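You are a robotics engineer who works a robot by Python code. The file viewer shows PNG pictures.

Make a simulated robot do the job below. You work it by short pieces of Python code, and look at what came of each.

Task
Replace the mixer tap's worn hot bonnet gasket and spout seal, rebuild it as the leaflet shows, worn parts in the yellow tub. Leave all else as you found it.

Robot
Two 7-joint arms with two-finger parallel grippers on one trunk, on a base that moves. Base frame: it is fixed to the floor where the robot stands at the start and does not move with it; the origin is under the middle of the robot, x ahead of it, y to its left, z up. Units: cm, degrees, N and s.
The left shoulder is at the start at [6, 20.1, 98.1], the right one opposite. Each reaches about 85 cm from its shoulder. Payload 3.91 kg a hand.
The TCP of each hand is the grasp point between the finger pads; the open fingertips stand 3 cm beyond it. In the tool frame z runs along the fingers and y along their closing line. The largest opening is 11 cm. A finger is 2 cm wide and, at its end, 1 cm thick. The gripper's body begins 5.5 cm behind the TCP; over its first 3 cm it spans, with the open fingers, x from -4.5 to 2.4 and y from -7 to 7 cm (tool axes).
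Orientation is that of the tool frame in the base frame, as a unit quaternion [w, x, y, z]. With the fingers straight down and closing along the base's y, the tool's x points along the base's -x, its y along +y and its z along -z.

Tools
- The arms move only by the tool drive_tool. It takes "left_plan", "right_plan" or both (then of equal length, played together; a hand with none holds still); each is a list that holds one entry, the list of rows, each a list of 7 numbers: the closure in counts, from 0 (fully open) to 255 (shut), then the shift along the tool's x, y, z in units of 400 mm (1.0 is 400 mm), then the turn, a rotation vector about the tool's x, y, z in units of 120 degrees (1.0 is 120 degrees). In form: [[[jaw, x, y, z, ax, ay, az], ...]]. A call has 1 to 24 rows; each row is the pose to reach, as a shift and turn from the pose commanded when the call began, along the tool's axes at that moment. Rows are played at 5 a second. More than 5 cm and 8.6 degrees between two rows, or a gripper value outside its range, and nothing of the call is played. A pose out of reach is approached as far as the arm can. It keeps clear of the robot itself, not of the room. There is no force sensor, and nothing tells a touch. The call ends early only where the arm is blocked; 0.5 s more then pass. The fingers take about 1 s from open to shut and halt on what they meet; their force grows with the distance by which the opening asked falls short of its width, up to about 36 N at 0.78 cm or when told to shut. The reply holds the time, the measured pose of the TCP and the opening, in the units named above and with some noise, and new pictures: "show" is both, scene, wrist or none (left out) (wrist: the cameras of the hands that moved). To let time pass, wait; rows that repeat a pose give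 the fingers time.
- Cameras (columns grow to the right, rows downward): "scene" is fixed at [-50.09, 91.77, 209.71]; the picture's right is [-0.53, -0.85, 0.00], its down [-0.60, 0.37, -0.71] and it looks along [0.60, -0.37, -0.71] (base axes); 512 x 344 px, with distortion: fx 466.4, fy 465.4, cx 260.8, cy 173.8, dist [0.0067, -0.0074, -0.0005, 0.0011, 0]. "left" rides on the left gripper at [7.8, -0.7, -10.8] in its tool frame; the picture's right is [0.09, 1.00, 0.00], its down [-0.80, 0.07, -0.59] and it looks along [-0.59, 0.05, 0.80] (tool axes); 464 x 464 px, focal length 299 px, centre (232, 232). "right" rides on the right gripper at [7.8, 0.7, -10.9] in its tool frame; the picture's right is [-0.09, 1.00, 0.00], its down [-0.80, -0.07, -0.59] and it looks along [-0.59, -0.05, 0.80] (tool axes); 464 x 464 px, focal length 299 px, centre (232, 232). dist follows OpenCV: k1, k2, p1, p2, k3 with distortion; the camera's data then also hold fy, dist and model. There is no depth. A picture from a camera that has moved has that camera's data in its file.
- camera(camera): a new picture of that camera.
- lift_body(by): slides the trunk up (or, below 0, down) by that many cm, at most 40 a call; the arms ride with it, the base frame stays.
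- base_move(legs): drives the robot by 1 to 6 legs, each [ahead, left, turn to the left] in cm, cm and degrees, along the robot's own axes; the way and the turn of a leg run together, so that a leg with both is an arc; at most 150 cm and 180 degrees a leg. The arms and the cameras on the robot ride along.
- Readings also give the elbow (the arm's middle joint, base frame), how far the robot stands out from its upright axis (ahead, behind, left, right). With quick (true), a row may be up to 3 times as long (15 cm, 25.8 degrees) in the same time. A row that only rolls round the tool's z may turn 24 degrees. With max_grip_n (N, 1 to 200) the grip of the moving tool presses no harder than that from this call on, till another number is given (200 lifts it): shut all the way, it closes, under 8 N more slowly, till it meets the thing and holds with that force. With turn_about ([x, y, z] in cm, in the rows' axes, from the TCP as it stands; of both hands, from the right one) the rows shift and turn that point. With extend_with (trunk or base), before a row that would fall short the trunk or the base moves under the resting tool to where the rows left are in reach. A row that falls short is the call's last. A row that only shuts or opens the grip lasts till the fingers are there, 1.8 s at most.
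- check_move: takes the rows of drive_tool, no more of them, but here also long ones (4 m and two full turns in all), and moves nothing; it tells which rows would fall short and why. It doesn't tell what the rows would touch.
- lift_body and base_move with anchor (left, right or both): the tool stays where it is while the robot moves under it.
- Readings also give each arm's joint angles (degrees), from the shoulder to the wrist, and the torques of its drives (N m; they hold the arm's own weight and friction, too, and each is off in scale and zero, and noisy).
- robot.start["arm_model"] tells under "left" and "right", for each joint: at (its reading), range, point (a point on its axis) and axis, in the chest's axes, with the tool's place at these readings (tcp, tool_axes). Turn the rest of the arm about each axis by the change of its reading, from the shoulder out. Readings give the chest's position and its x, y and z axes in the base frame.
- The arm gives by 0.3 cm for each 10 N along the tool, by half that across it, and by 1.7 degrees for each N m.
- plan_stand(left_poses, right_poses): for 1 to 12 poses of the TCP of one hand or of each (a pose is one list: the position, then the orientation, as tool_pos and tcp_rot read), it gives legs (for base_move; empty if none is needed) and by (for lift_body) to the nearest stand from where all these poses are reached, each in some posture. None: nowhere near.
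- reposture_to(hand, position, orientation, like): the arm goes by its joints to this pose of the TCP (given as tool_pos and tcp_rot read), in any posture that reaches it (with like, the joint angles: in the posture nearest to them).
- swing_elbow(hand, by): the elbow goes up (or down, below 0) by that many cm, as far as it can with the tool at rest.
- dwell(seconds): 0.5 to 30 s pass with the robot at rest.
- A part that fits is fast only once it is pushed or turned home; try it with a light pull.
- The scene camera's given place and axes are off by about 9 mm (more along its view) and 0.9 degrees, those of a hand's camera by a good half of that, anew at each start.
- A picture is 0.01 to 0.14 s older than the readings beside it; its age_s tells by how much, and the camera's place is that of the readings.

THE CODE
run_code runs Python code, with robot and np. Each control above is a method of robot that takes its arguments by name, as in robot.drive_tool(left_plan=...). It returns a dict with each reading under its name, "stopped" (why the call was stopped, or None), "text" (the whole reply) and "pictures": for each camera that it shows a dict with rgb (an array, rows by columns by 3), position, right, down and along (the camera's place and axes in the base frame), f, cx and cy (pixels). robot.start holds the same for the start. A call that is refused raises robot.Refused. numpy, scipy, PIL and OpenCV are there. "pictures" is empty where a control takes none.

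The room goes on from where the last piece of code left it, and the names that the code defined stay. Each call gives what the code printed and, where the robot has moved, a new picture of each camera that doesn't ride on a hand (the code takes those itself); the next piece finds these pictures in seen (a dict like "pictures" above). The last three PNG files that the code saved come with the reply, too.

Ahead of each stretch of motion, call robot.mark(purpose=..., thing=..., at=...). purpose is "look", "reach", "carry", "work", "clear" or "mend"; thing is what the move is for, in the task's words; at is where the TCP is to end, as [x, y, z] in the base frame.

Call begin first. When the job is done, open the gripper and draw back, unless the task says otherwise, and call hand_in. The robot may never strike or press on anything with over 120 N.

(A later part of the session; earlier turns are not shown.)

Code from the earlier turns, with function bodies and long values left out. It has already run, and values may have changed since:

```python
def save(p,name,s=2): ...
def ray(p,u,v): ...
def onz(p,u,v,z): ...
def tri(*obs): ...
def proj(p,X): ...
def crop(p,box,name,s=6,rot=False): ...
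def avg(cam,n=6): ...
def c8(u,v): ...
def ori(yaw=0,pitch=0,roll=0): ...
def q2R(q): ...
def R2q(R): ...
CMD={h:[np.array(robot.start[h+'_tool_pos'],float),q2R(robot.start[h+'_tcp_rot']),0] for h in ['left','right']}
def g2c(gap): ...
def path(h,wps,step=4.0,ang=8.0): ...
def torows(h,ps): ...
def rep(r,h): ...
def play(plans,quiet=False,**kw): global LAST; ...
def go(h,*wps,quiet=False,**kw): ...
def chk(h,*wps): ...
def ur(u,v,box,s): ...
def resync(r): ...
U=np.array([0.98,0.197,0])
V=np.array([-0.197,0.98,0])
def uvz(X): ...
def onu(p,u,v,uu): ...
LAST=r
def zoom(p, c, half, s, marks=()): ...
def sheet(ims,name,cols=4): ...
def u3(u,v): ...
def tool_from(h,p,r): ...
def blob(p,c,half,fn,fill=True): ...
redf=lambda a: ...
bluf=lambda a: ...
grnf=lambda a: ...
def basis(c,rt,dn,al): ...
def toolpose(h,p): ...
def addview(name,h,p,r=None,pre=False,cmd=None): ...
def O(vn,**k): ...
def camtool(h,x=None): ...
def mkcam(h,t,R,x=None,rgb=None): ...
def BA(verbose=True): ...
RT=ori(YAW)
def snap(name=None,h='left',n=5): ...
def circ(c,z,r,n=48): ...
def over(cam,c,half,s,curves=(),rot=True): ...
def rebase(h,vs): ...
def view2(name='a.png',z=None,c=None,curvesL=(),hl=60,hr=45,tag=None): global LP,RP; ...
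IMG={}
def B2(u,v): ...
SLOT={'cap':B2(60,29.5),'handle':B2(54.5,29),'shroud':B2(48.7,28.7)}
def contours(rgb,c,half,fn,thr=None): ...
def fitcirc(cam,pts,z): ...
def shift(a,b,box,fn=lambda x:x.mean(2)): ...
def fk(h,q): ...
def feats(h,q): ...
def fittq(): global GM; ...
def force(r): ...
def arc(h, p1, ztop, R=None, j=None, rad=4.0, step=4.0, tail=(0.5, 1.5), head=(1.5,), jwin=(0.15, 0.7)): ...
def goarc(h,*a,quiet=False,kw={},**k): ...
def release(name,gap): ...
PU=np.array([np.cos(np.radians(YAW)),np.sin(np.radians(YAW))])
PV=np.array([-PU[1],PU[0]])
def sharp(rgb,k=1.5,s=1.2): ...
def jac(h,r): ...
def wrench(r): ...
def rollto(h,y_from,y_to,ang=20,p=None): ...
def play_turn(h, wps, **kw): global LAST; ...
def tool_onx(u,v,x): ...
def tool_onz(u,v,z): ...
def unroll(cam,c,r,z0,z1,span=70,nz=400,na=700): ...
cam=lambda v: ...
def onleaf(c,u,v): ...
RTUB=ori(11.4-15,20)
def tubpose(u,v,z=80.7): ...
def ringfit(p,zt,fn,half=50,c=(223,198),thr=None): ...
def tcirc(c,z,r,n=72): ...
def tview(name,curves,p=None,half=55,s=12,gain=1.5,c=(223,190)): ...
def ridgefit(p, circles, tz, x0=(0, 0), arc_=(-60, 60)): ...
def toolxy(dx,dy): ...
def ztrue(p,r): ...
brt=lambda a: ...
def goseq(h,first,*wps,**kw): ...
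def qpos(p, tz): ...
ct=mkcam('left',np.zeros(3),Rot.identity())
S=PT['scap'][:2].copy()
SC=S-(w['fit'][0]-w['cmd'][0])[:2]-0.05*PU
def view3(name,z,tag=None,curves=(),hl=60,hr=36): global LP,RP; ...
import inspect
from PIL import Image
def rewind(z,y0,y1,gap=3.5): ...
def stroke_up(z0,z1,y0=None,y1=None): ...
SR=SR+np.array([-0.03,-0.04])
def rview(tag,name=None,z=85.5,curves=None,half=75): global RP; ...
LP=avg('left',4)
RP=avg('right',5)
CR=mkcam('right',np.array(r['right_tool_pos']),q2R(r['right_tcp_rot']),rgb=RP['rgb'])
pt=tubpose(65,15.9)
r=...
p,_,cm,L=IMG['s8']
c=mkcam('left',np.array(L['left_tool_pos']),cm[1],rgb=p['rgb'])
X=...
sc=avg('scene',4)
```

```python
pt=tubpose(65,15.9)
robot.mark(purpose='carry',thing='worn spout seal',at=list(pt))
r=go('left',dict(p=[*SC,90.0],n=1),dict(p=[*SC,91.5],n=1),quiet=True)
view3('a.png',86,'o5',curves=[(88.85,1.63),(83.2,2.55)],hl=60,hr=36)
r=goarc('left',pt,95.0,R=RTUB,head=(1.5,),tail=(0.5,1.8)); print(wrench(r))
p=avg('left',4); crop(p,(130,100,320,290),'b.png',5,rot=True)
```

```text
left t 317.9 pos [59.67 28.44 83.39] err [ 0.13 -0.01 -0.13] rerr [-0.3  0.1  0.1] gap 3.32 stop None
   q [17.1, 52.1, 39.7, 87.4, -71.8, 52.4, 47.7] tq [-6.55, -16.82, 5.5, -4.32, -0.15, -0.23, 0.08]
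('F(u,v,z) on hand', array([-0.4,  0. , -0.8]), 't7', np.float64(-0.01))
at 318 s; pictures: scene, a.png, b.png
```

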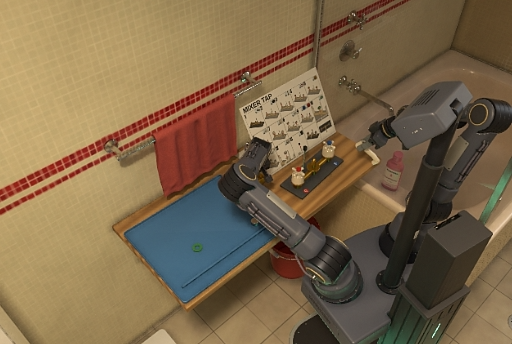

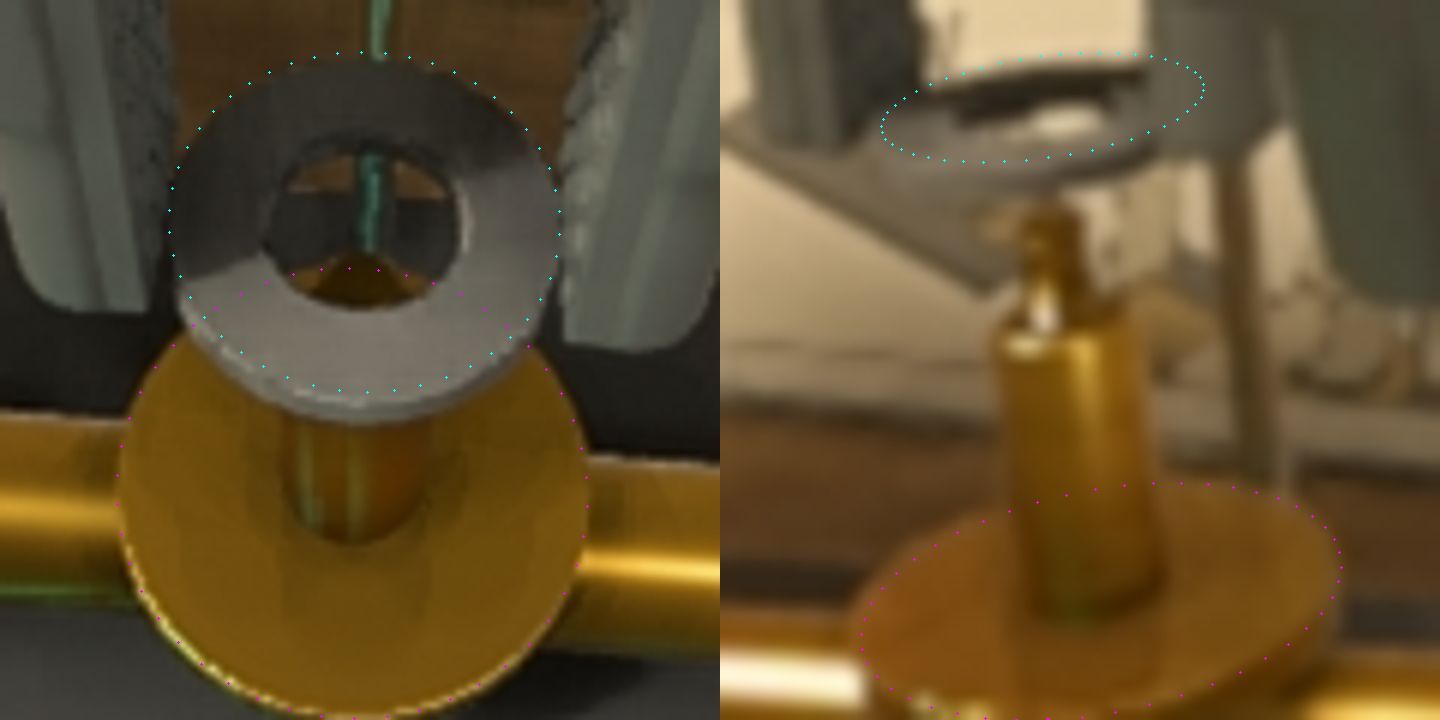

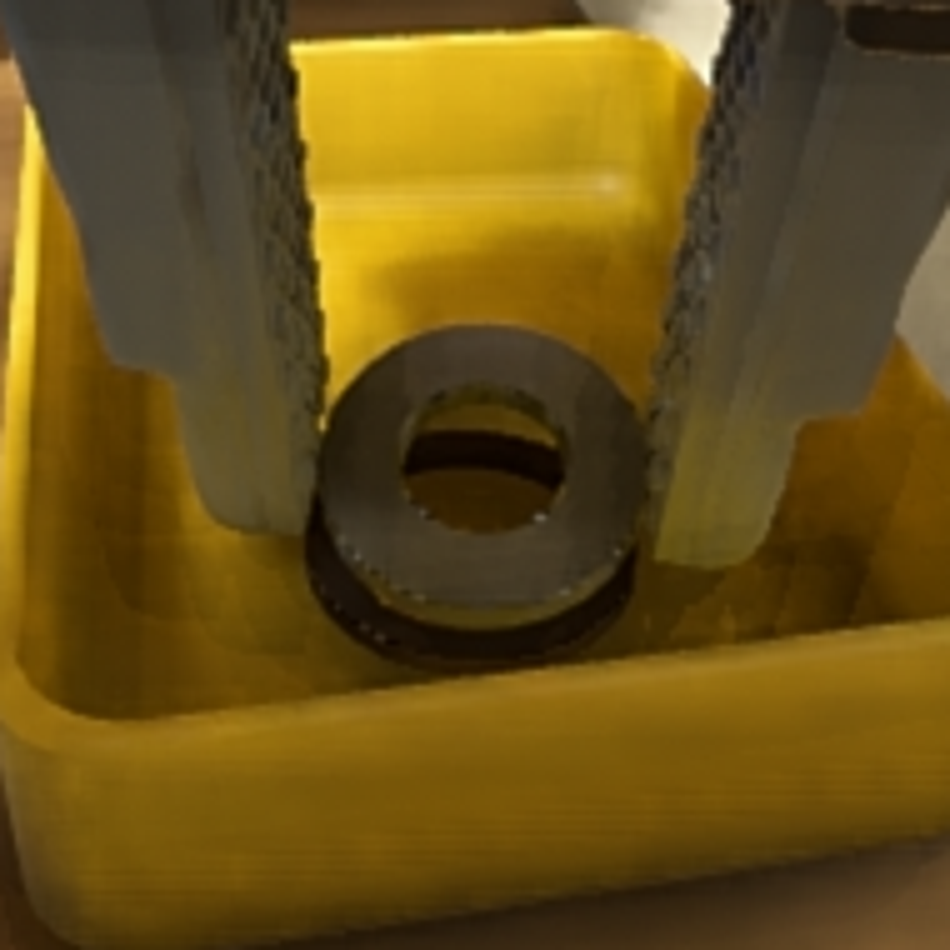

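```python
robot.mark(purpose='clear',thing='worn spout seal',at=list(pt))
r=go('left',dict(j=g2c(4.6),n=1,jnow=True),quiet=True)
p=avg('left',4); crop(p,(130,100,320,290),'a.png',4,rot=True); print(r['left_finger_gap'])
GS=np.array([42.11,60.16])
robot.mark(purpose='reach',thing='new spout seal',at=[*GS,82.45])
r=goarc('left',[*GS,85.5],91.0,R=RT,head=(1.5,),tail=(0.5,1.8),step=3.5)
p=avg('left',5); IMG['g0']=(p,None,list(CMD['left']),dict(LAST)); crop(p,(130,90,320,280),'b.png',5,rot=True)
zt=r['left_tool_pos'][2]-79.8
print(ringfit(p,zt,grnf,half=55,c=(223,175)))
```

```text
4.61
left t 322.7 pos [42.29 60.12 85.47] err [ 0.18 -0.04 -0.03] rerr [-0.4 -0.2  0.1] gap 4.61 stop None
   q [62.7, 31.6, 45.1, 92.1, -45.3, 63.6, 14.9] tq [-4.25, -15.76, 4.53, -4.54, 0.05, 0.04, 0.08]
[(array([-0.104,  0.072,  1.693]), 0.017), (array([-0.086,  0.078,  0.823]), 0.009)]
at 323 s; pictures: scene, a.png, b.png
```

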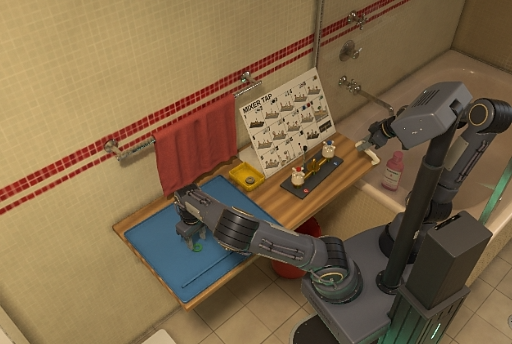

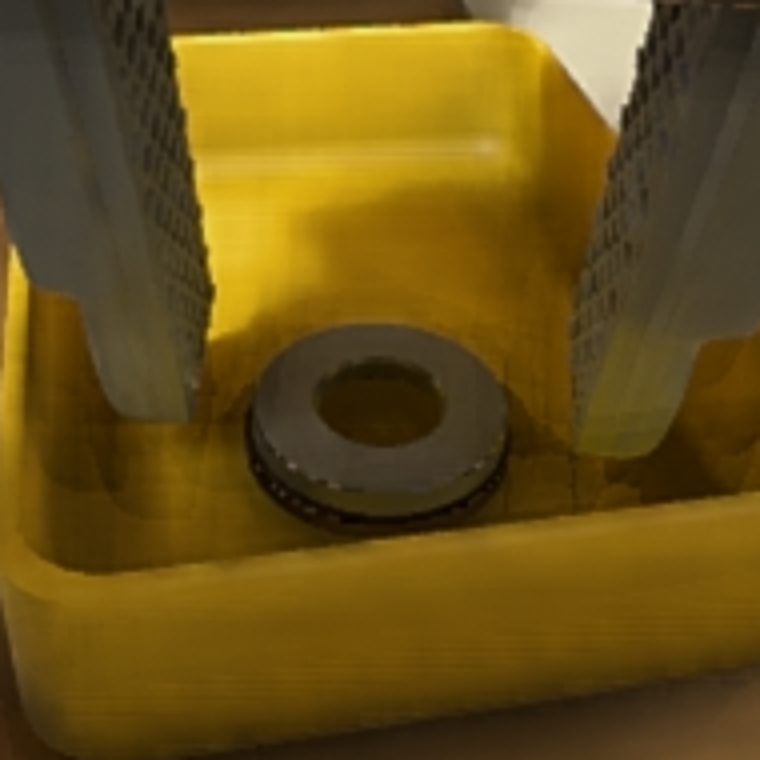

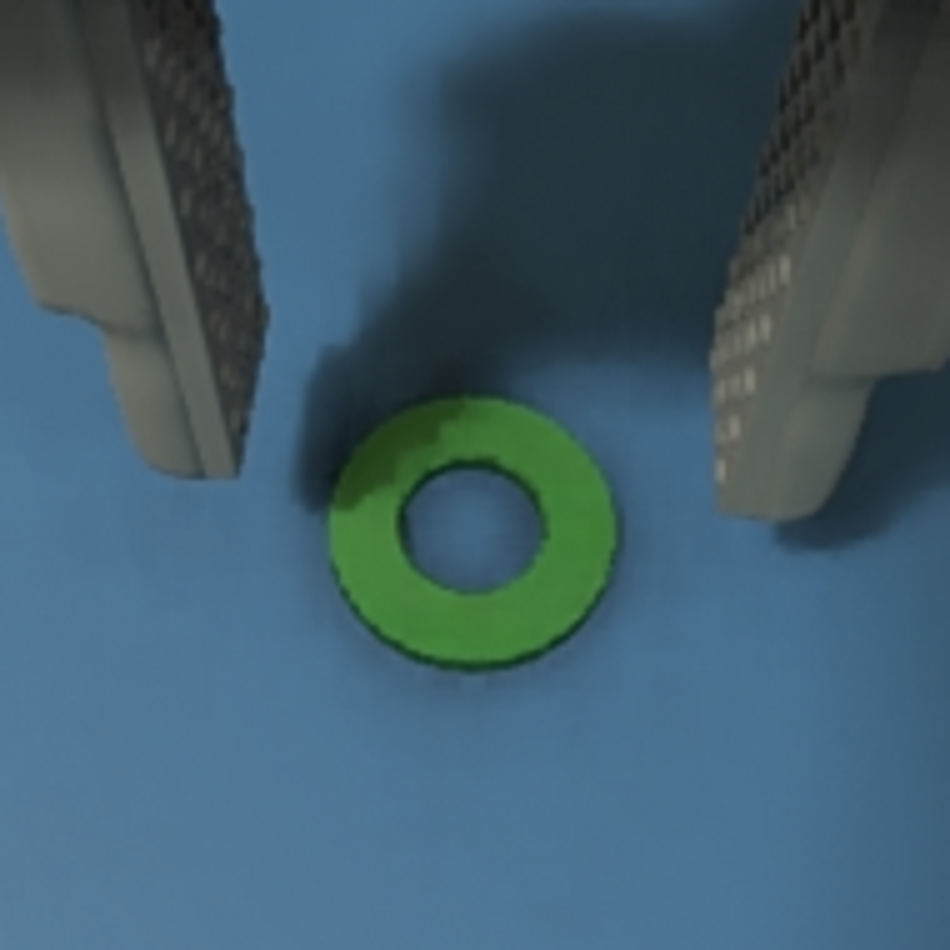

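```python
GS=GS+RT.apply([-0.06,0.07,0])[:2]
r=go('left',dict(p=[*GS,84.3],n=1),dict(p=[*GS,83.3],n=1),dict(p=[*GS,82.8],n=1),dict(p=[*GS,82.58],n=1)); print(wrench(r))
p=avg('left',5); IMG['g1']=(p,None,list(CMD['left']),dict(LAST)); crop(p,(150,125,300,275),'b.png',6,rot=True)
print(ztrue(p,r))
for zt in (2.6,2.7,2.8): print(zt,ringfit(p,zt,grnf,half=50,c=(223,198)))
```

```text
left t 323.7 pos [42.39 60.25 82.52] err [ 0.24  0.   -0.06] rerr [-0.4 -0.2  0.1] gap 4.61 stop None
   q [62.0, 34.5, 42.7, 92.9, -47.7, 60.2, 16.2] tq [-4.71, -15.07, 3.85, -3.7, 0.08, -0.07, 0.13]
('F(u,v,z) on hand', array([-0.2,  0.4,  2.2]), 't7', np.float64(0.04))
82.48
2.6 [(array([ 0.064, -0.052,  1.667]), 0.017), (array([ 0.065, -0.046,  0.817]), 0.013)]
2.7 [(array([ 0.005, -0.05 ,  1.68 ]), 0.017), (array([ 0.006, -0.045,  0.823]), 0.013)]
2.8 [(array([-0.053, -0.049,  1.692]), 0.017), (array([-0.052, -0.044,  0.83 ]), 0.013)]
at 324 s; pictures: scene, b.png
```

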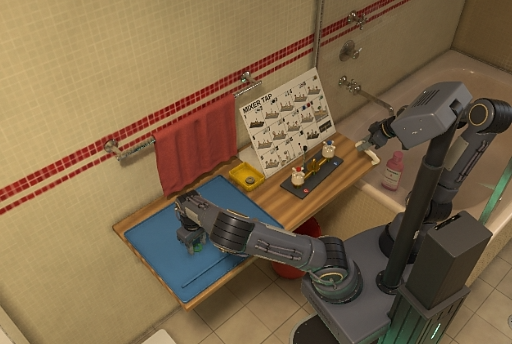

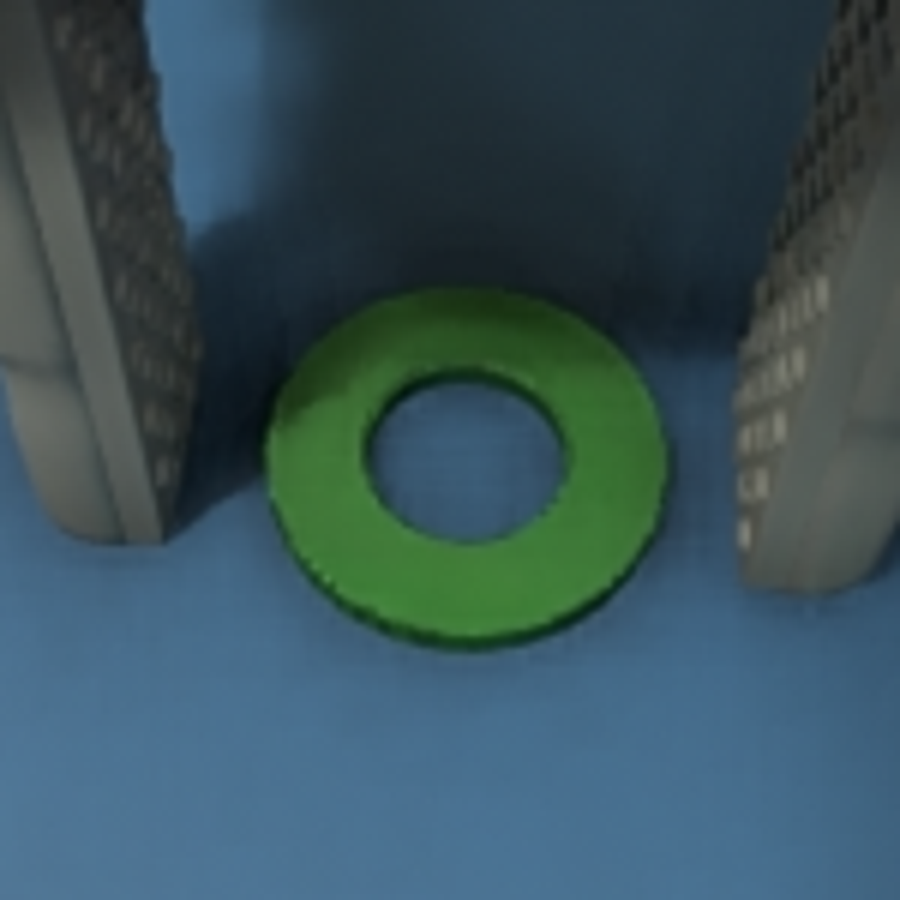

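```python
r=go('left',dict(j=255,n=1,jnow=True),max_grip_n=7); print(wrench(r))
p=avg('left',4); crop(p,(150,125,300,275),'a.png',5,rot=True)
if 3.1<r['left_finger_gap']<3.6:
    robot.mark(purpose='carry',thing='new spout seal',at=[*SC,86.3])
    r=go('left',dict(p=[*GS,82.9],n=1),dict(p=[*GS,84.0],n=1),max_grip_n=14); print(wrench(r))
    p=avg('left',5); IMG['g2']=(p,None,list(CMD['left']),dict(LAST)); crop(p,(150,125,300,275),'b.png',5,rot=True)
    for zt in (2.7,2.8): print(zt,ringfit(p,zt,grnf,half=50,c=(223,198)))
```

```text
left t 325.4 pos [42.24 60.21 82.5 ] err [ 0.09 -0.04 -0.08] rerr [-0.1  0.1 -0. ] gap 3.28 stop None
   q [61.5, 34.5, 42.4, 92.8, -48.1, 60.4, 16.6] tq [-3.36, -14.99, 3.74, -3.31, 0.05, 0.38, 0.08]
('F(u,v,z) on hand', array([ 1.7, -0.4,  1.8]), 't7', np.float64(-0.01))
left t 326.2 pos [42.12 60.11 83.78] err [-0.03 -0.14 -0.22] rerr [-0.   0.2 -0. ] gap 3.23 stop None
   q [62.8, 33.5, 44.9, 92.7, -47.8, 62.4, 16.5] tq [-4.46, -15.13, 4.39, -4.84, 0.06, 0.15, 0.05]
('F(u,v,z) on hand', array([ 0.4, -0.1, -0.6]), 't7', np.float64(-0.04))
2.7 [(array([-0.046, -0.039,  1.665]), 0.103), (array([-0.114,  0.03 ,  0.844]), 0.036)]
2.8 [(array([-0.105, -0.037,  1.678]), 0.104), (array([-0.174,  0.032,  0.85 ]), 0.036)]
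at 326 s; pictures: scene, a.png, b.png
```

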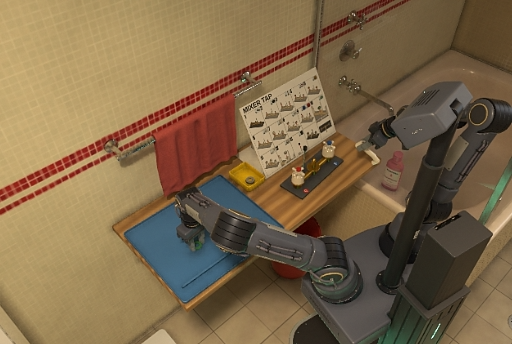

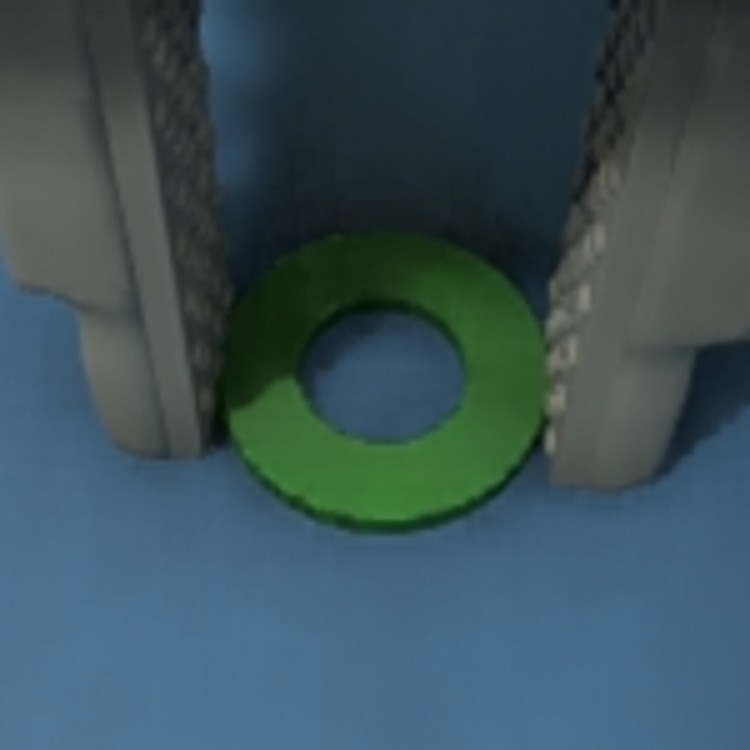

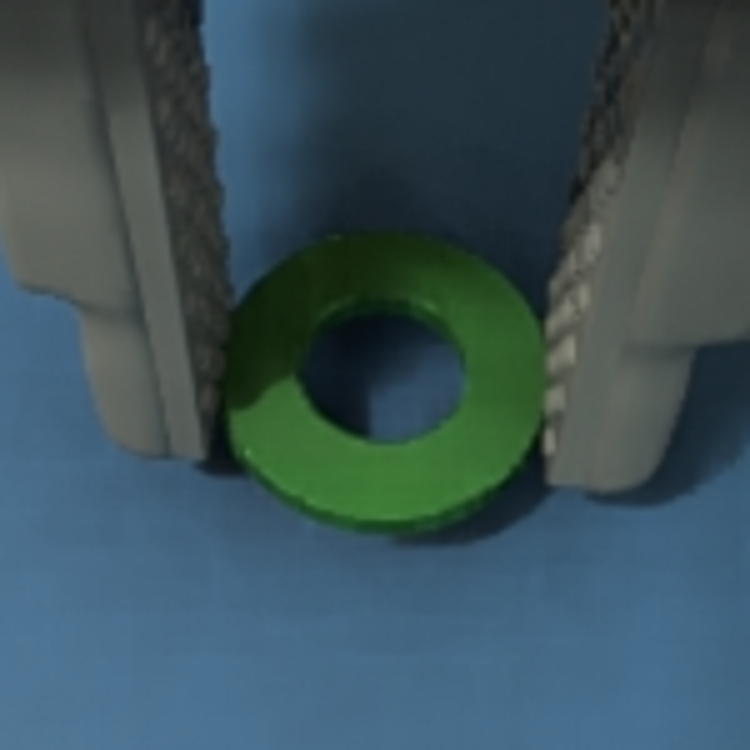

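```python
r=goarc('left',[*SC,91.4],95.0,head=(1.5,),tail=(0.5,1.8),step=3.5); print(wrench(r))
view3('a.png',86,'n0',curves=[(88.6,1.63),(83.2,2.55)],hl=60,hr=36); print(ztrue(LP,r))
for tag in ['o2','o3','o4','o5','n0']:
    p,_,cm,L=IMG[tag]; z=ztrue(p,L); print(tag,z,L['left_tool_pos'],ridgefit(p,[(83.2,2.5)],z,arc_=(-80,80)))
for thr in (8,12,16): print(ringfit(LP,2.75,grnf,half=50,c=(223,198),thr=thr))
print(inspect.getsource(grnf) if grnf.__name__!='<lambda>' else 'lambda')
```

```text
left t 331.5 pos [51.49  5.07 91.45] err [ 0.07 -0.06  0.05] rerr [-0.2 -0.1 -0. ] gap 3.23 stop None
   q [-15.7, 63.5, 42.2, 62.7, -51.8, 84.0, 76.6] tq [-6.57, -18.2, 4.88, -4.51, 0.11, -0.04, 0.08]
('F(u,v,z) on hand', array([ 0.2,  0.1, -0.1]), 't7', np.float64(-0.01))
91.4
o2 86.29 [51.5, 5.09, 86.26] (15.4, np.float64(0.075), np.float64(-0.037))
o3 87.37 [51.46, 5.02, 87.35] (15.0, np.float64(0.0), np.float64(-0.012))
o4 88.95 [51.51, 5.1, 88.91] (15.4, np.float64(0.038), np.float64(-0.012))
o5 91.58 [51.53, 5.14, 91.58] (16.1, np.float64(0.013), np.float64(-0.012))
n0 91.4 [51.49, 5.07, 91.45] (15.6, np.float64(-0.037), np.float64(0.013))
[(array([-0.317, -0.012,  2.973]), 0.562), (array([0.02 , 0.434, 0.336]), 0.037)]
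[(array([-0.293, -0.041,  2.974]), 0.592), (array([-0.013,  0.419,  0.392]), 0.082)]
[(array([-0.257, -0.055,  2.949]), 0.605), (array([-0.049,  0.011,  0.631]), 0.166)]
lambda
at 332 s; pictures: scene, a.png
```

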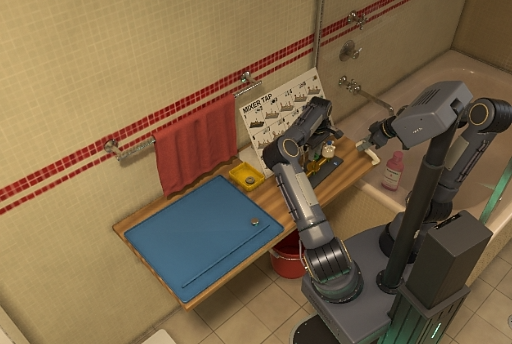

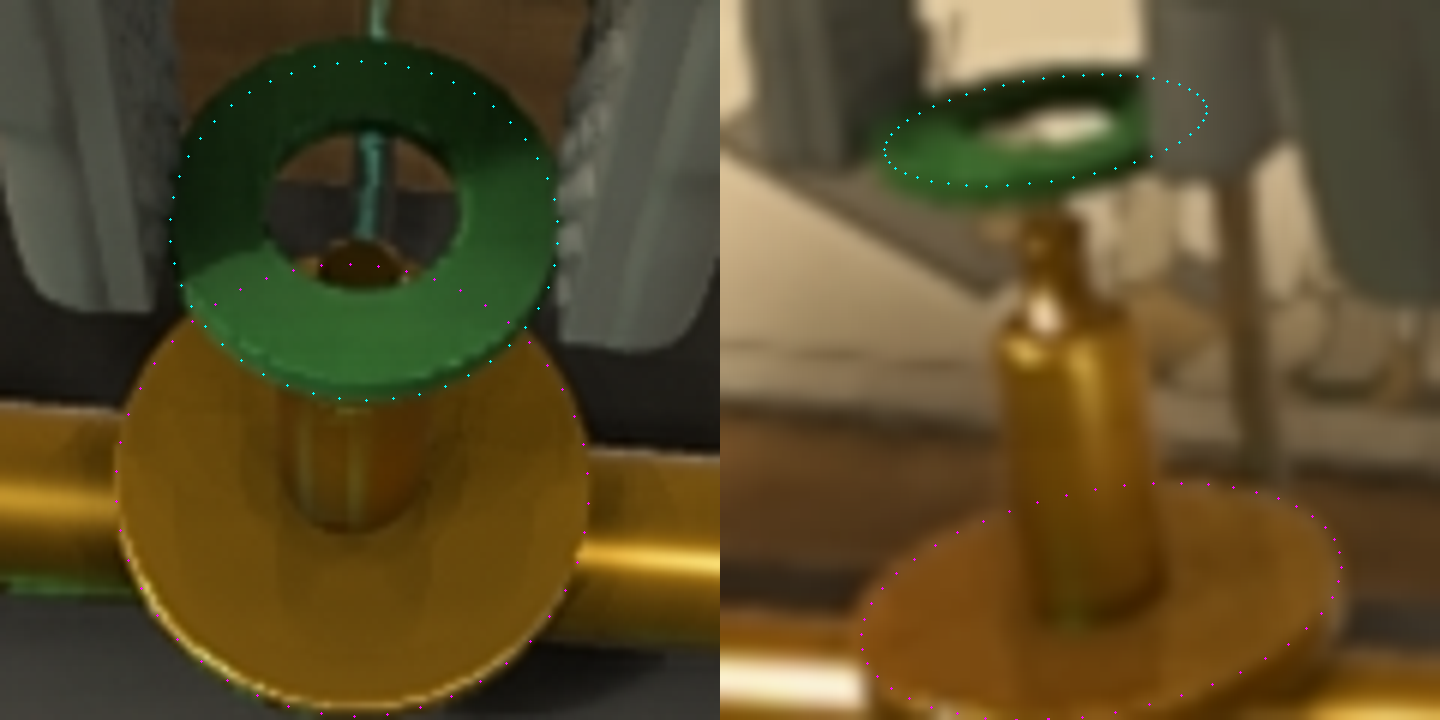

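```python
gr=lambda a:(a[...,1]-a[...,0])/(a.sum(2)+20)*100
for zt in (2.7,2.8): print(zt,ringfit(LP,zt,gr,half=45,c=(223,198),thr=9))
def tc(x,y,z,r,n=72):
    a=np.linspace(0,2*np.pi,n,endpoint=False); return np.c_[x+r*np.cos(a),y+r*np.sin(a),np.full(n,z)]
ims=[]
for tag,x,zt in [('o4',0.05,2.68),('o5',0.05,2.68),('n0',-0.14,2.76)]:
    p=IMG[tag][0]; q=dict(ct,rgb=np.clip(255*(np.asarray(p['rgb'])/255.)**0.65,0,255).astype(np.uint8))
    ims.append(over(q,(223,198),40,8,[tc(x,0,zt,1.66),tc(x,0,zt,0.83)]))
sheet(ims,'a.png',3)
```

```text
2.7 [(array([-0.051,  0.013,  1.689]), 0.039), (array([-0.069,  0.033,  0.774]), 0.242)]
2.8 [(array([-0.11 ,  0.014,  1.702]), 0.039), (array([-0.128,  0.035,  0.78 ]), 0.244)]
at 332 s; pictures: a.png
```

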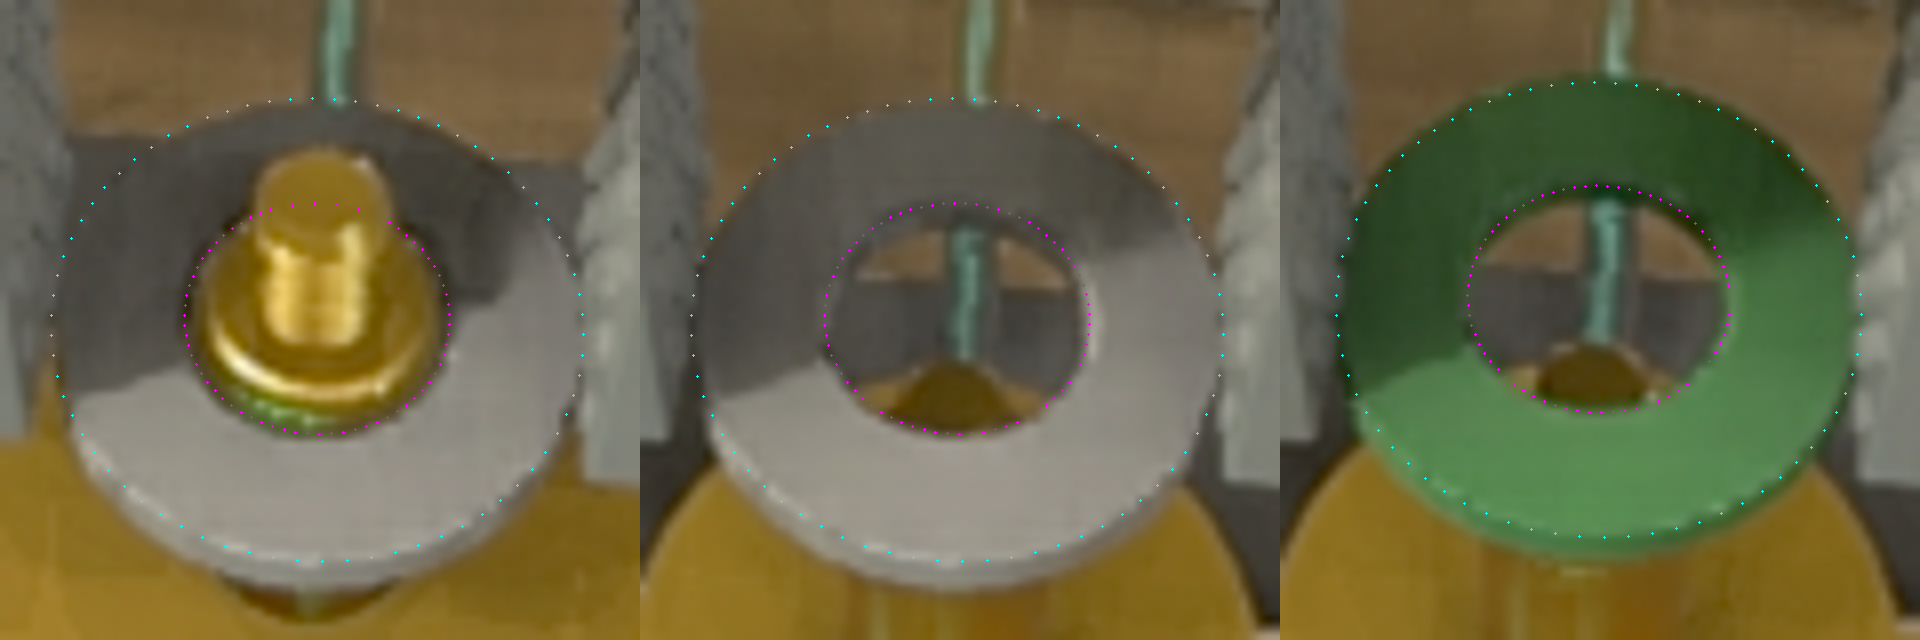

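```python
SN=SC+RT.apply([0.15,0.0,0])[:2]
r=go('left',dict(p=[*SN,90.6],n=1),dict(p=[*SN,89.6],n=2)); print(wrench(r))
view3('a.png',86,'n1',curves=[(86.85,1.66),(83.2,2.55)],hl=60,hr=36); z=ztrue(LP,r); print(z,ridgefit(LP,[(83.2,2.5)],z,arc_=(-80,80)))
for tag in ['o4','n1']:
    p,_,cm,L=IMG[tag]; z=ztrue(p,L); print(tag,ridgefit(p,[(86.38,0.64)],z,arc_=(-70,70)))
```

```text
left t 332.4 pos [51.38  5.03 89.54] err [ 0.1  -0.05 -0.06] rerr [-0.1 -0.  -0. ] gap 3.23 stop None
   q [-15.3, 64.4, 41.3, 64.2, -52.3, 81.8, 77.4] tq [-7.04, -18.12, 4.73, -4.49, -0.04, -0.05, 0.13]
('F(u,v,z) on hand', array([-0.3,  0.2, -0.1]), 't7', np.float64(0.04))
89.64 (15.6, np.float64(-0.187), np.float64(0.063))
o4 (20.7, np.float64(0.038), np.float64(-0.012))
n1 (7.6, np.float64(-0.225), np.float64(0.075))
at 332 s; pictures: scene, a.png
```

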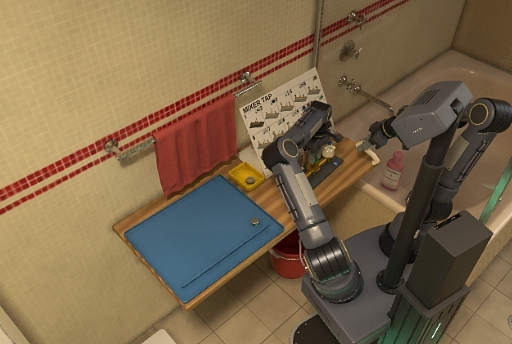

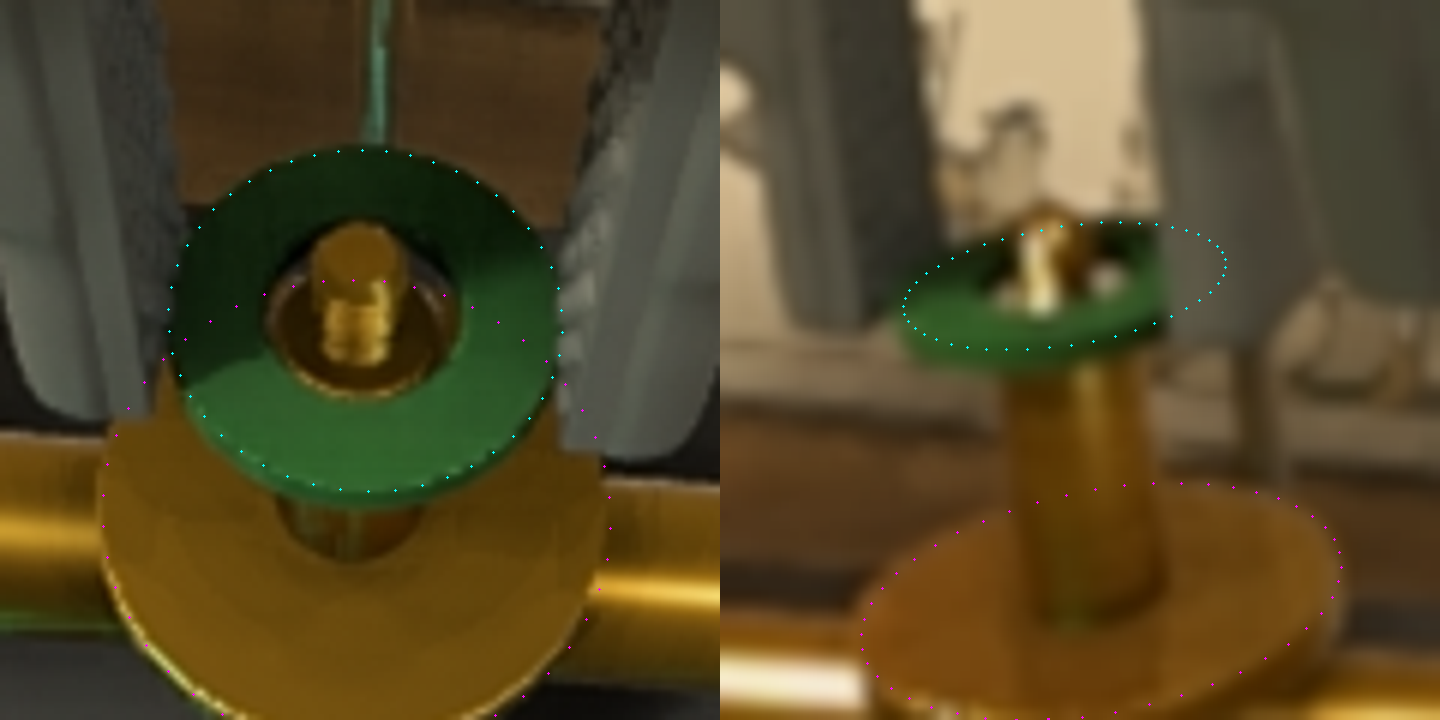

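```python
SN=SN+RT.apply([-0.05,0.05,0])[:2]
r=go('left',dict(p=[*SN,89.45],n=1),dict(p=[*SN,88.95],n=2)); print(wrench(r))
view3('a.png',86,'n2',curves=[(86.2,1.66),(83.2,2.55)],hl=60,hr=36); z=ztrue(LP,r); print(z,ridgefit(LP,[(83.2,2.5)],z,arc_=(-80,80)),ringfit(LP,2.76,gr,half=45,c=(223,198),thr=9))
```

```text
left t 333.3 pos [51.36  5.09 88.95] err [ 0.05 -0.05  0.  ] rerr [-0.2 -0.1 -0. ] gap 3.23 stop None
   q [-14.9, 64.7, 41.0, 64.9, -52.5, 80.9, 77.5] tq [-7.25, -17.69, 4.77, -4.47, 0.03, 0.02, 0.11]
('F(u,v,z) on hand', array([0.1, 0.1, 0.1]), 't7', np.float64(0.02))
89.0 (15.7, np.float64(-0.125), np.float64(-0.012)) [(array([-0.087,  0.009,  1.695]), 0.045), (array([-0.356,  0.043,  0.917]), 0.117)]
at 333 s; pictures: scene, a.png
```

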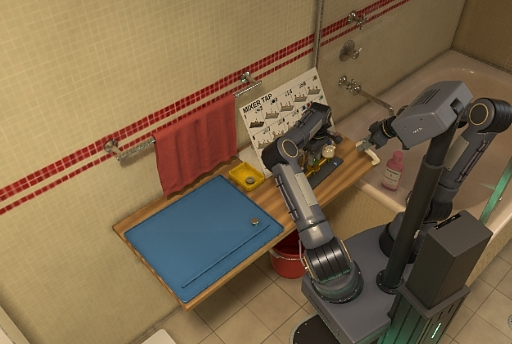

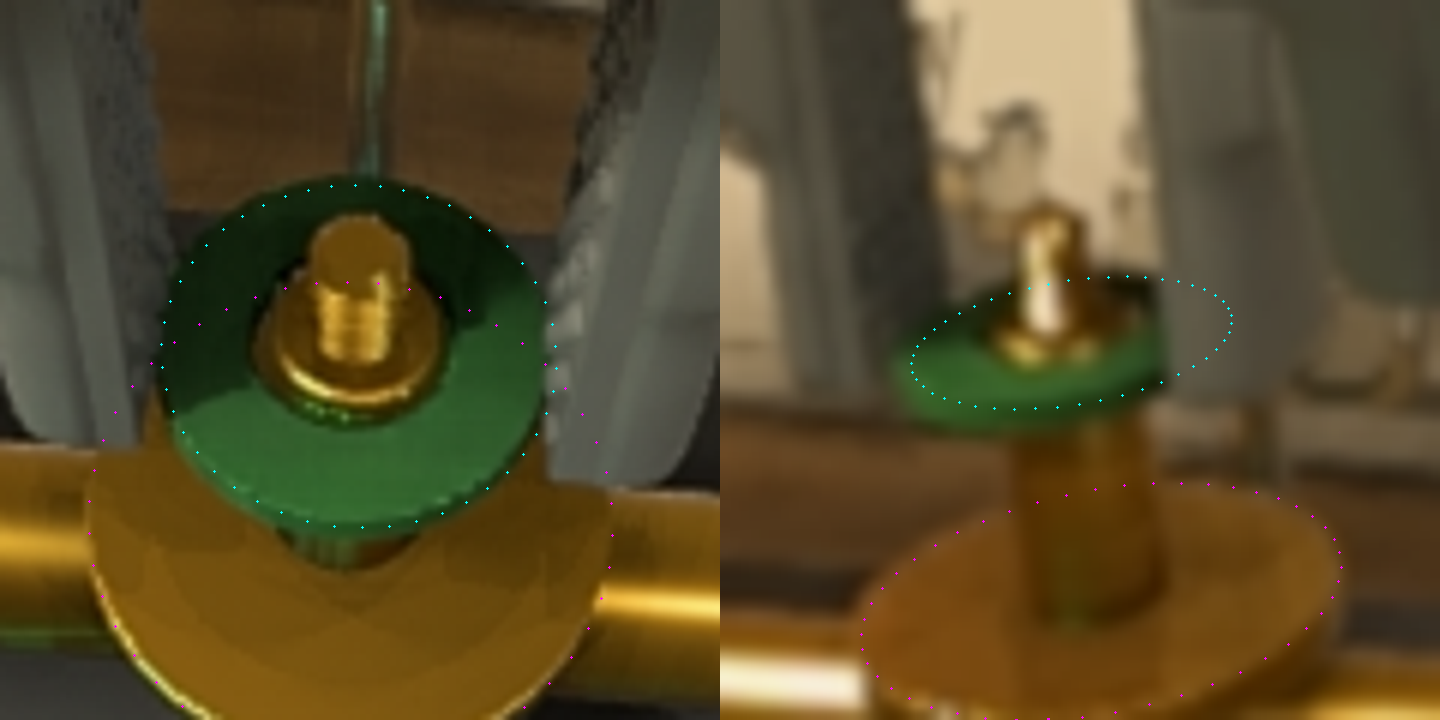

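```python
SN=SN+RT.apply([0.02,-0.02,0])[:2]
r=go('left',dict(p=[*SN,86.7],n=4),dict(p=[*SN,86.3],n=2)); w=wrench(r); print(w)
robot.mark(purpose='work',thing='new spout seal',at=[*SN,86.1])
if w[1][2]<3:
    r=go('left',dict(p=[*SN,86.08],n=1)); print(wrench(r))
view3('a.png',84.2,'n3',curves=[(83.5,1.66),(83.2,2.55)],hl=60,hr=36); z=ztrue(LP,r); print(z,ridgefit(LP,[(83.2,2.5)],z,arc_=(-60,60)),ringfit(LP,2.76,gr,half=45,c=(223,198),thr=9))
```

```text
left t 334.8 pos [51.47  5.01 86.26] err [ 0.17 -0.11 -0.04] rerr [-0.1 -0.  -0. ] gap 3.23 stop None
   q [-13.8, 66.8, 40.8, 66.3, -54.3, 78.3, 78.5] tq [-6.87, -17.48, 4.76, -4.12, -0.01, -0.06, 0.13]
('F(u,v,z) on hand', array([-0.2,  0.3,  1.1]), 't7', np.float64(0.04))
left t 335.3 pos [51.33  5.09 86.22] err [ 0.03 -0.03  0.14] rerr [-0.2 -0.1 -0. ] gap 3.23 stop None
   q [-13.8, 66.9, 40.7, 66.4, -54.3, 78.1, 78.6] tq [-6.94, -16.67, 4.18, -4.35, 0.01, 0.03, 0.08]
('F(u,v,z) on hand', array([-0.1,  0.1,  2.3]), 't7', np.float64(-0.01))
86.23 (19.3, np.float64(-0.112), np.float64(-0.012)) [(array([1.600e-02, 1.000e-03, 1.606e+00]), 0.385)]
at 335 s; pictures: scene, a.png
```

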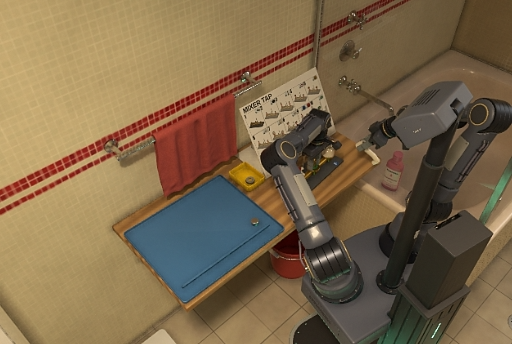

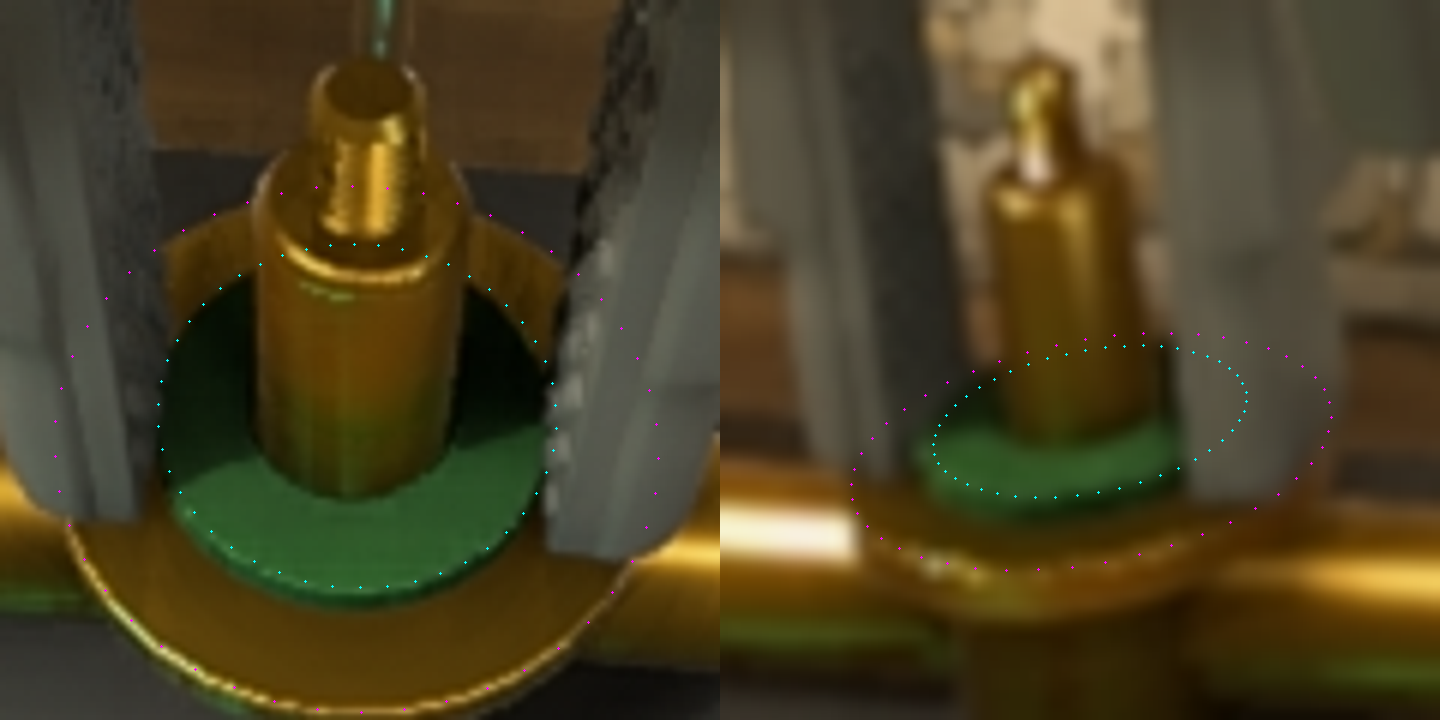

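```python
robot.mark(purpose='clear',thing='new spout seal',at=[*SN,92])
r=go('left',dict(p=[*SN,86.25],j=g2c(4.6),n=1,jnow=True),dict(n=1),dict(p=[*SN,87.5],n=1),dict(p=[*SN,91.0],n=1),max_grip_n=200); print(wrench(r))
view3('a.png',84.5,'n4',curves=[(83.52,1.66),(83.2,2.55)],hl=60,hr=36)
a=over(dict(CR,rgb=IMG['o0'][1]['rgb']),proj(CR,[*S,84]),30,12); b=over(dict(CR,rgb=RP['rgb']),proj(CR,[*S,84]),30,12); sheet([a,b],'b.png',2)
print(shift(IMG['r5'][1]['rgb'],RP['rgb'],(205,195,255,250)))
```

```text
left t 336.6 pos [51.46  5.08 90.97] err [ 0.16 -0.04 -0.03] rerr [-0.1 -0.  -0. ] gap 4.62 stop None
   q [-15.1, 63.9, 42.9, 63.2, -52.7, 83.9, 77.1] tq [-7.02, -17.61, 4.59, -4.35, 0.0, 0.01, 0.13]
('F(u,v,z) on hand', array([-0. ,  0.1,  0.6]), 't7', np.float64(0.04))
(array([  8.62, -10.77]), 0.45)
at 337 s; pictures: scene, a.png, b.png
```

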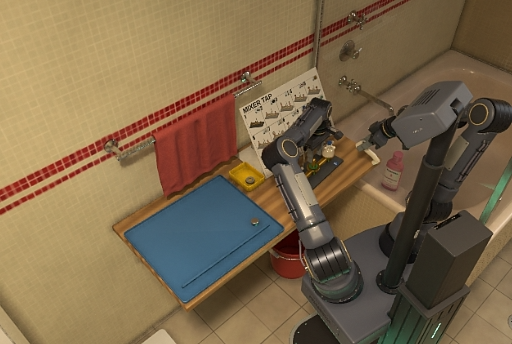

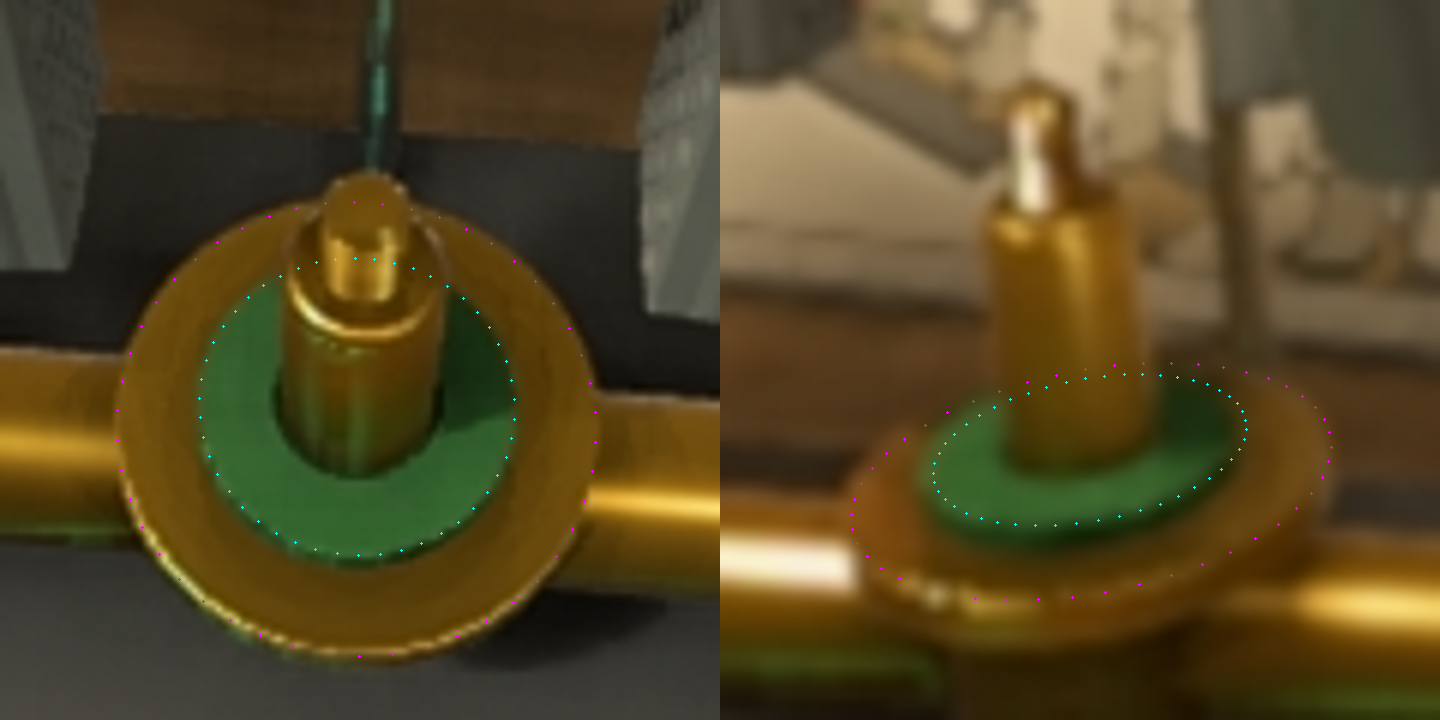

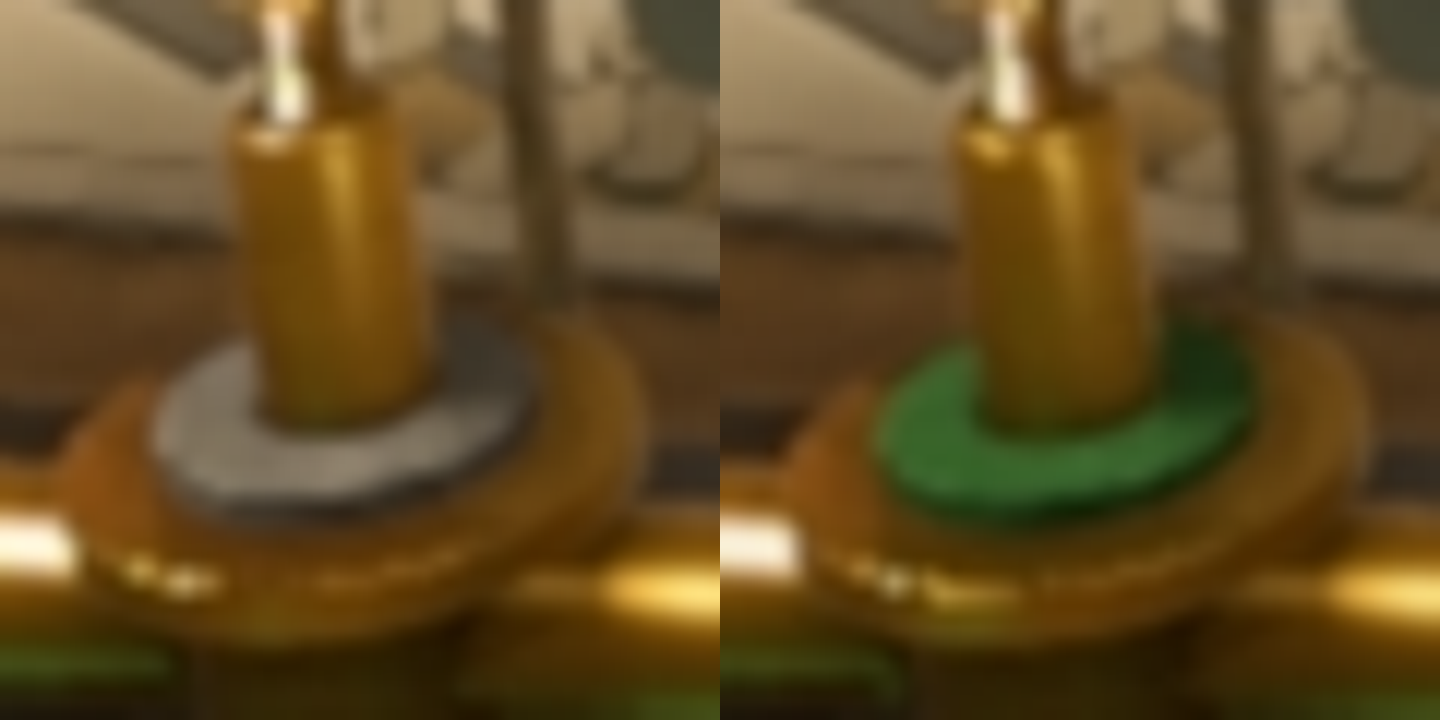

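```python
robot.mark(purpose='carry',thing='spout',at=[*SR,87.2])
pl=arc('left',[*SLOT['scap'],85.2],95.0,head=(1.5,),tail=(0.5,1.8),step=4.0)
pr=[tuple(CMD['right'])]*3+path('right',[dict(p=[42.3,-9.1,96.1],R=ori(32,35),n=1),dict(p=[50.6,3.6,95.8],R=ori(19.3,4),n=6),dict(p=[*SR,94.6],R=RT,n=1),dict(p=[*SR,93.0],n=1),dict(p=[*SR,92.3],n=1)])
print(len(pl),len(pr))
r=play({'left':pl,'right':pr}); print(r['right_elbow'],np.array(r['right_elbow'][:2])@PV)
b=rview('q5')
A=IMG['r5'][1]['rgb']; Bq=RP['rgb']
for nm,box in [('Q',(355,55,395,92)),('F',(68,80,105,116)),('pipeL',(262,125,335,170)),('pipeR',(130,132,200,178)),('hub',(205,205,258,250)),('tube',(175,20,245,100))]:
    try: print(nm,shift(A,Bq,box))
    except Exception as e: print(nm,'fail')
Image.fromarray(np.hstack([np.asarray(A).astype(np.uint8)[:300][::-1,::-1],np.asarray(Bq).astype(np.uint8)[:300][::-1,::-1]])).resize((1856,600),Image.BICUBIC).save('a.png')
```

```text
14 13
left t 340.6 pos [41.53 37.73 85.15] err [ 0.2  -0.15 -0.05] rerr [-0.2 -0.  -0. ] gap 4.62 stop None
   q [37.2, 31.0, 45.9, 112.5, -50.7, 59.1, 55.2] tq [-4.7, -12.78, 4.19, -4.1, 0.02, 0.02, 0.08]
right t 340.6 pos [51.42  5.13 92.33] err [-0.04 -0.08  0.03] rerr [0.3 0.2 0.1] gap 3.11 stop None
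   q [-17.7, 38.8, 1.7, 82.4, -21.5, 67.1, 11.1] tq [-3.48, -15.69, 2.4, -6.6, 0.07, 0.01, -0.07]
[26.32, -8.95, 125.01] -16.586933609277235
Q (array([-0.38,  0.36]), 0.996)
F (array([0.21, 0.17]), 0.999)
pipeL (array([0.06, 0.11]), 0.964)
pipeR (array([0.01, 0.12]), 0.999)
hub (array([-0.2 , -0.26]), 0.992)
tube (array([-0.17,  0.24]), 1.0)
at 341 s; pictures: scene, a.png
```

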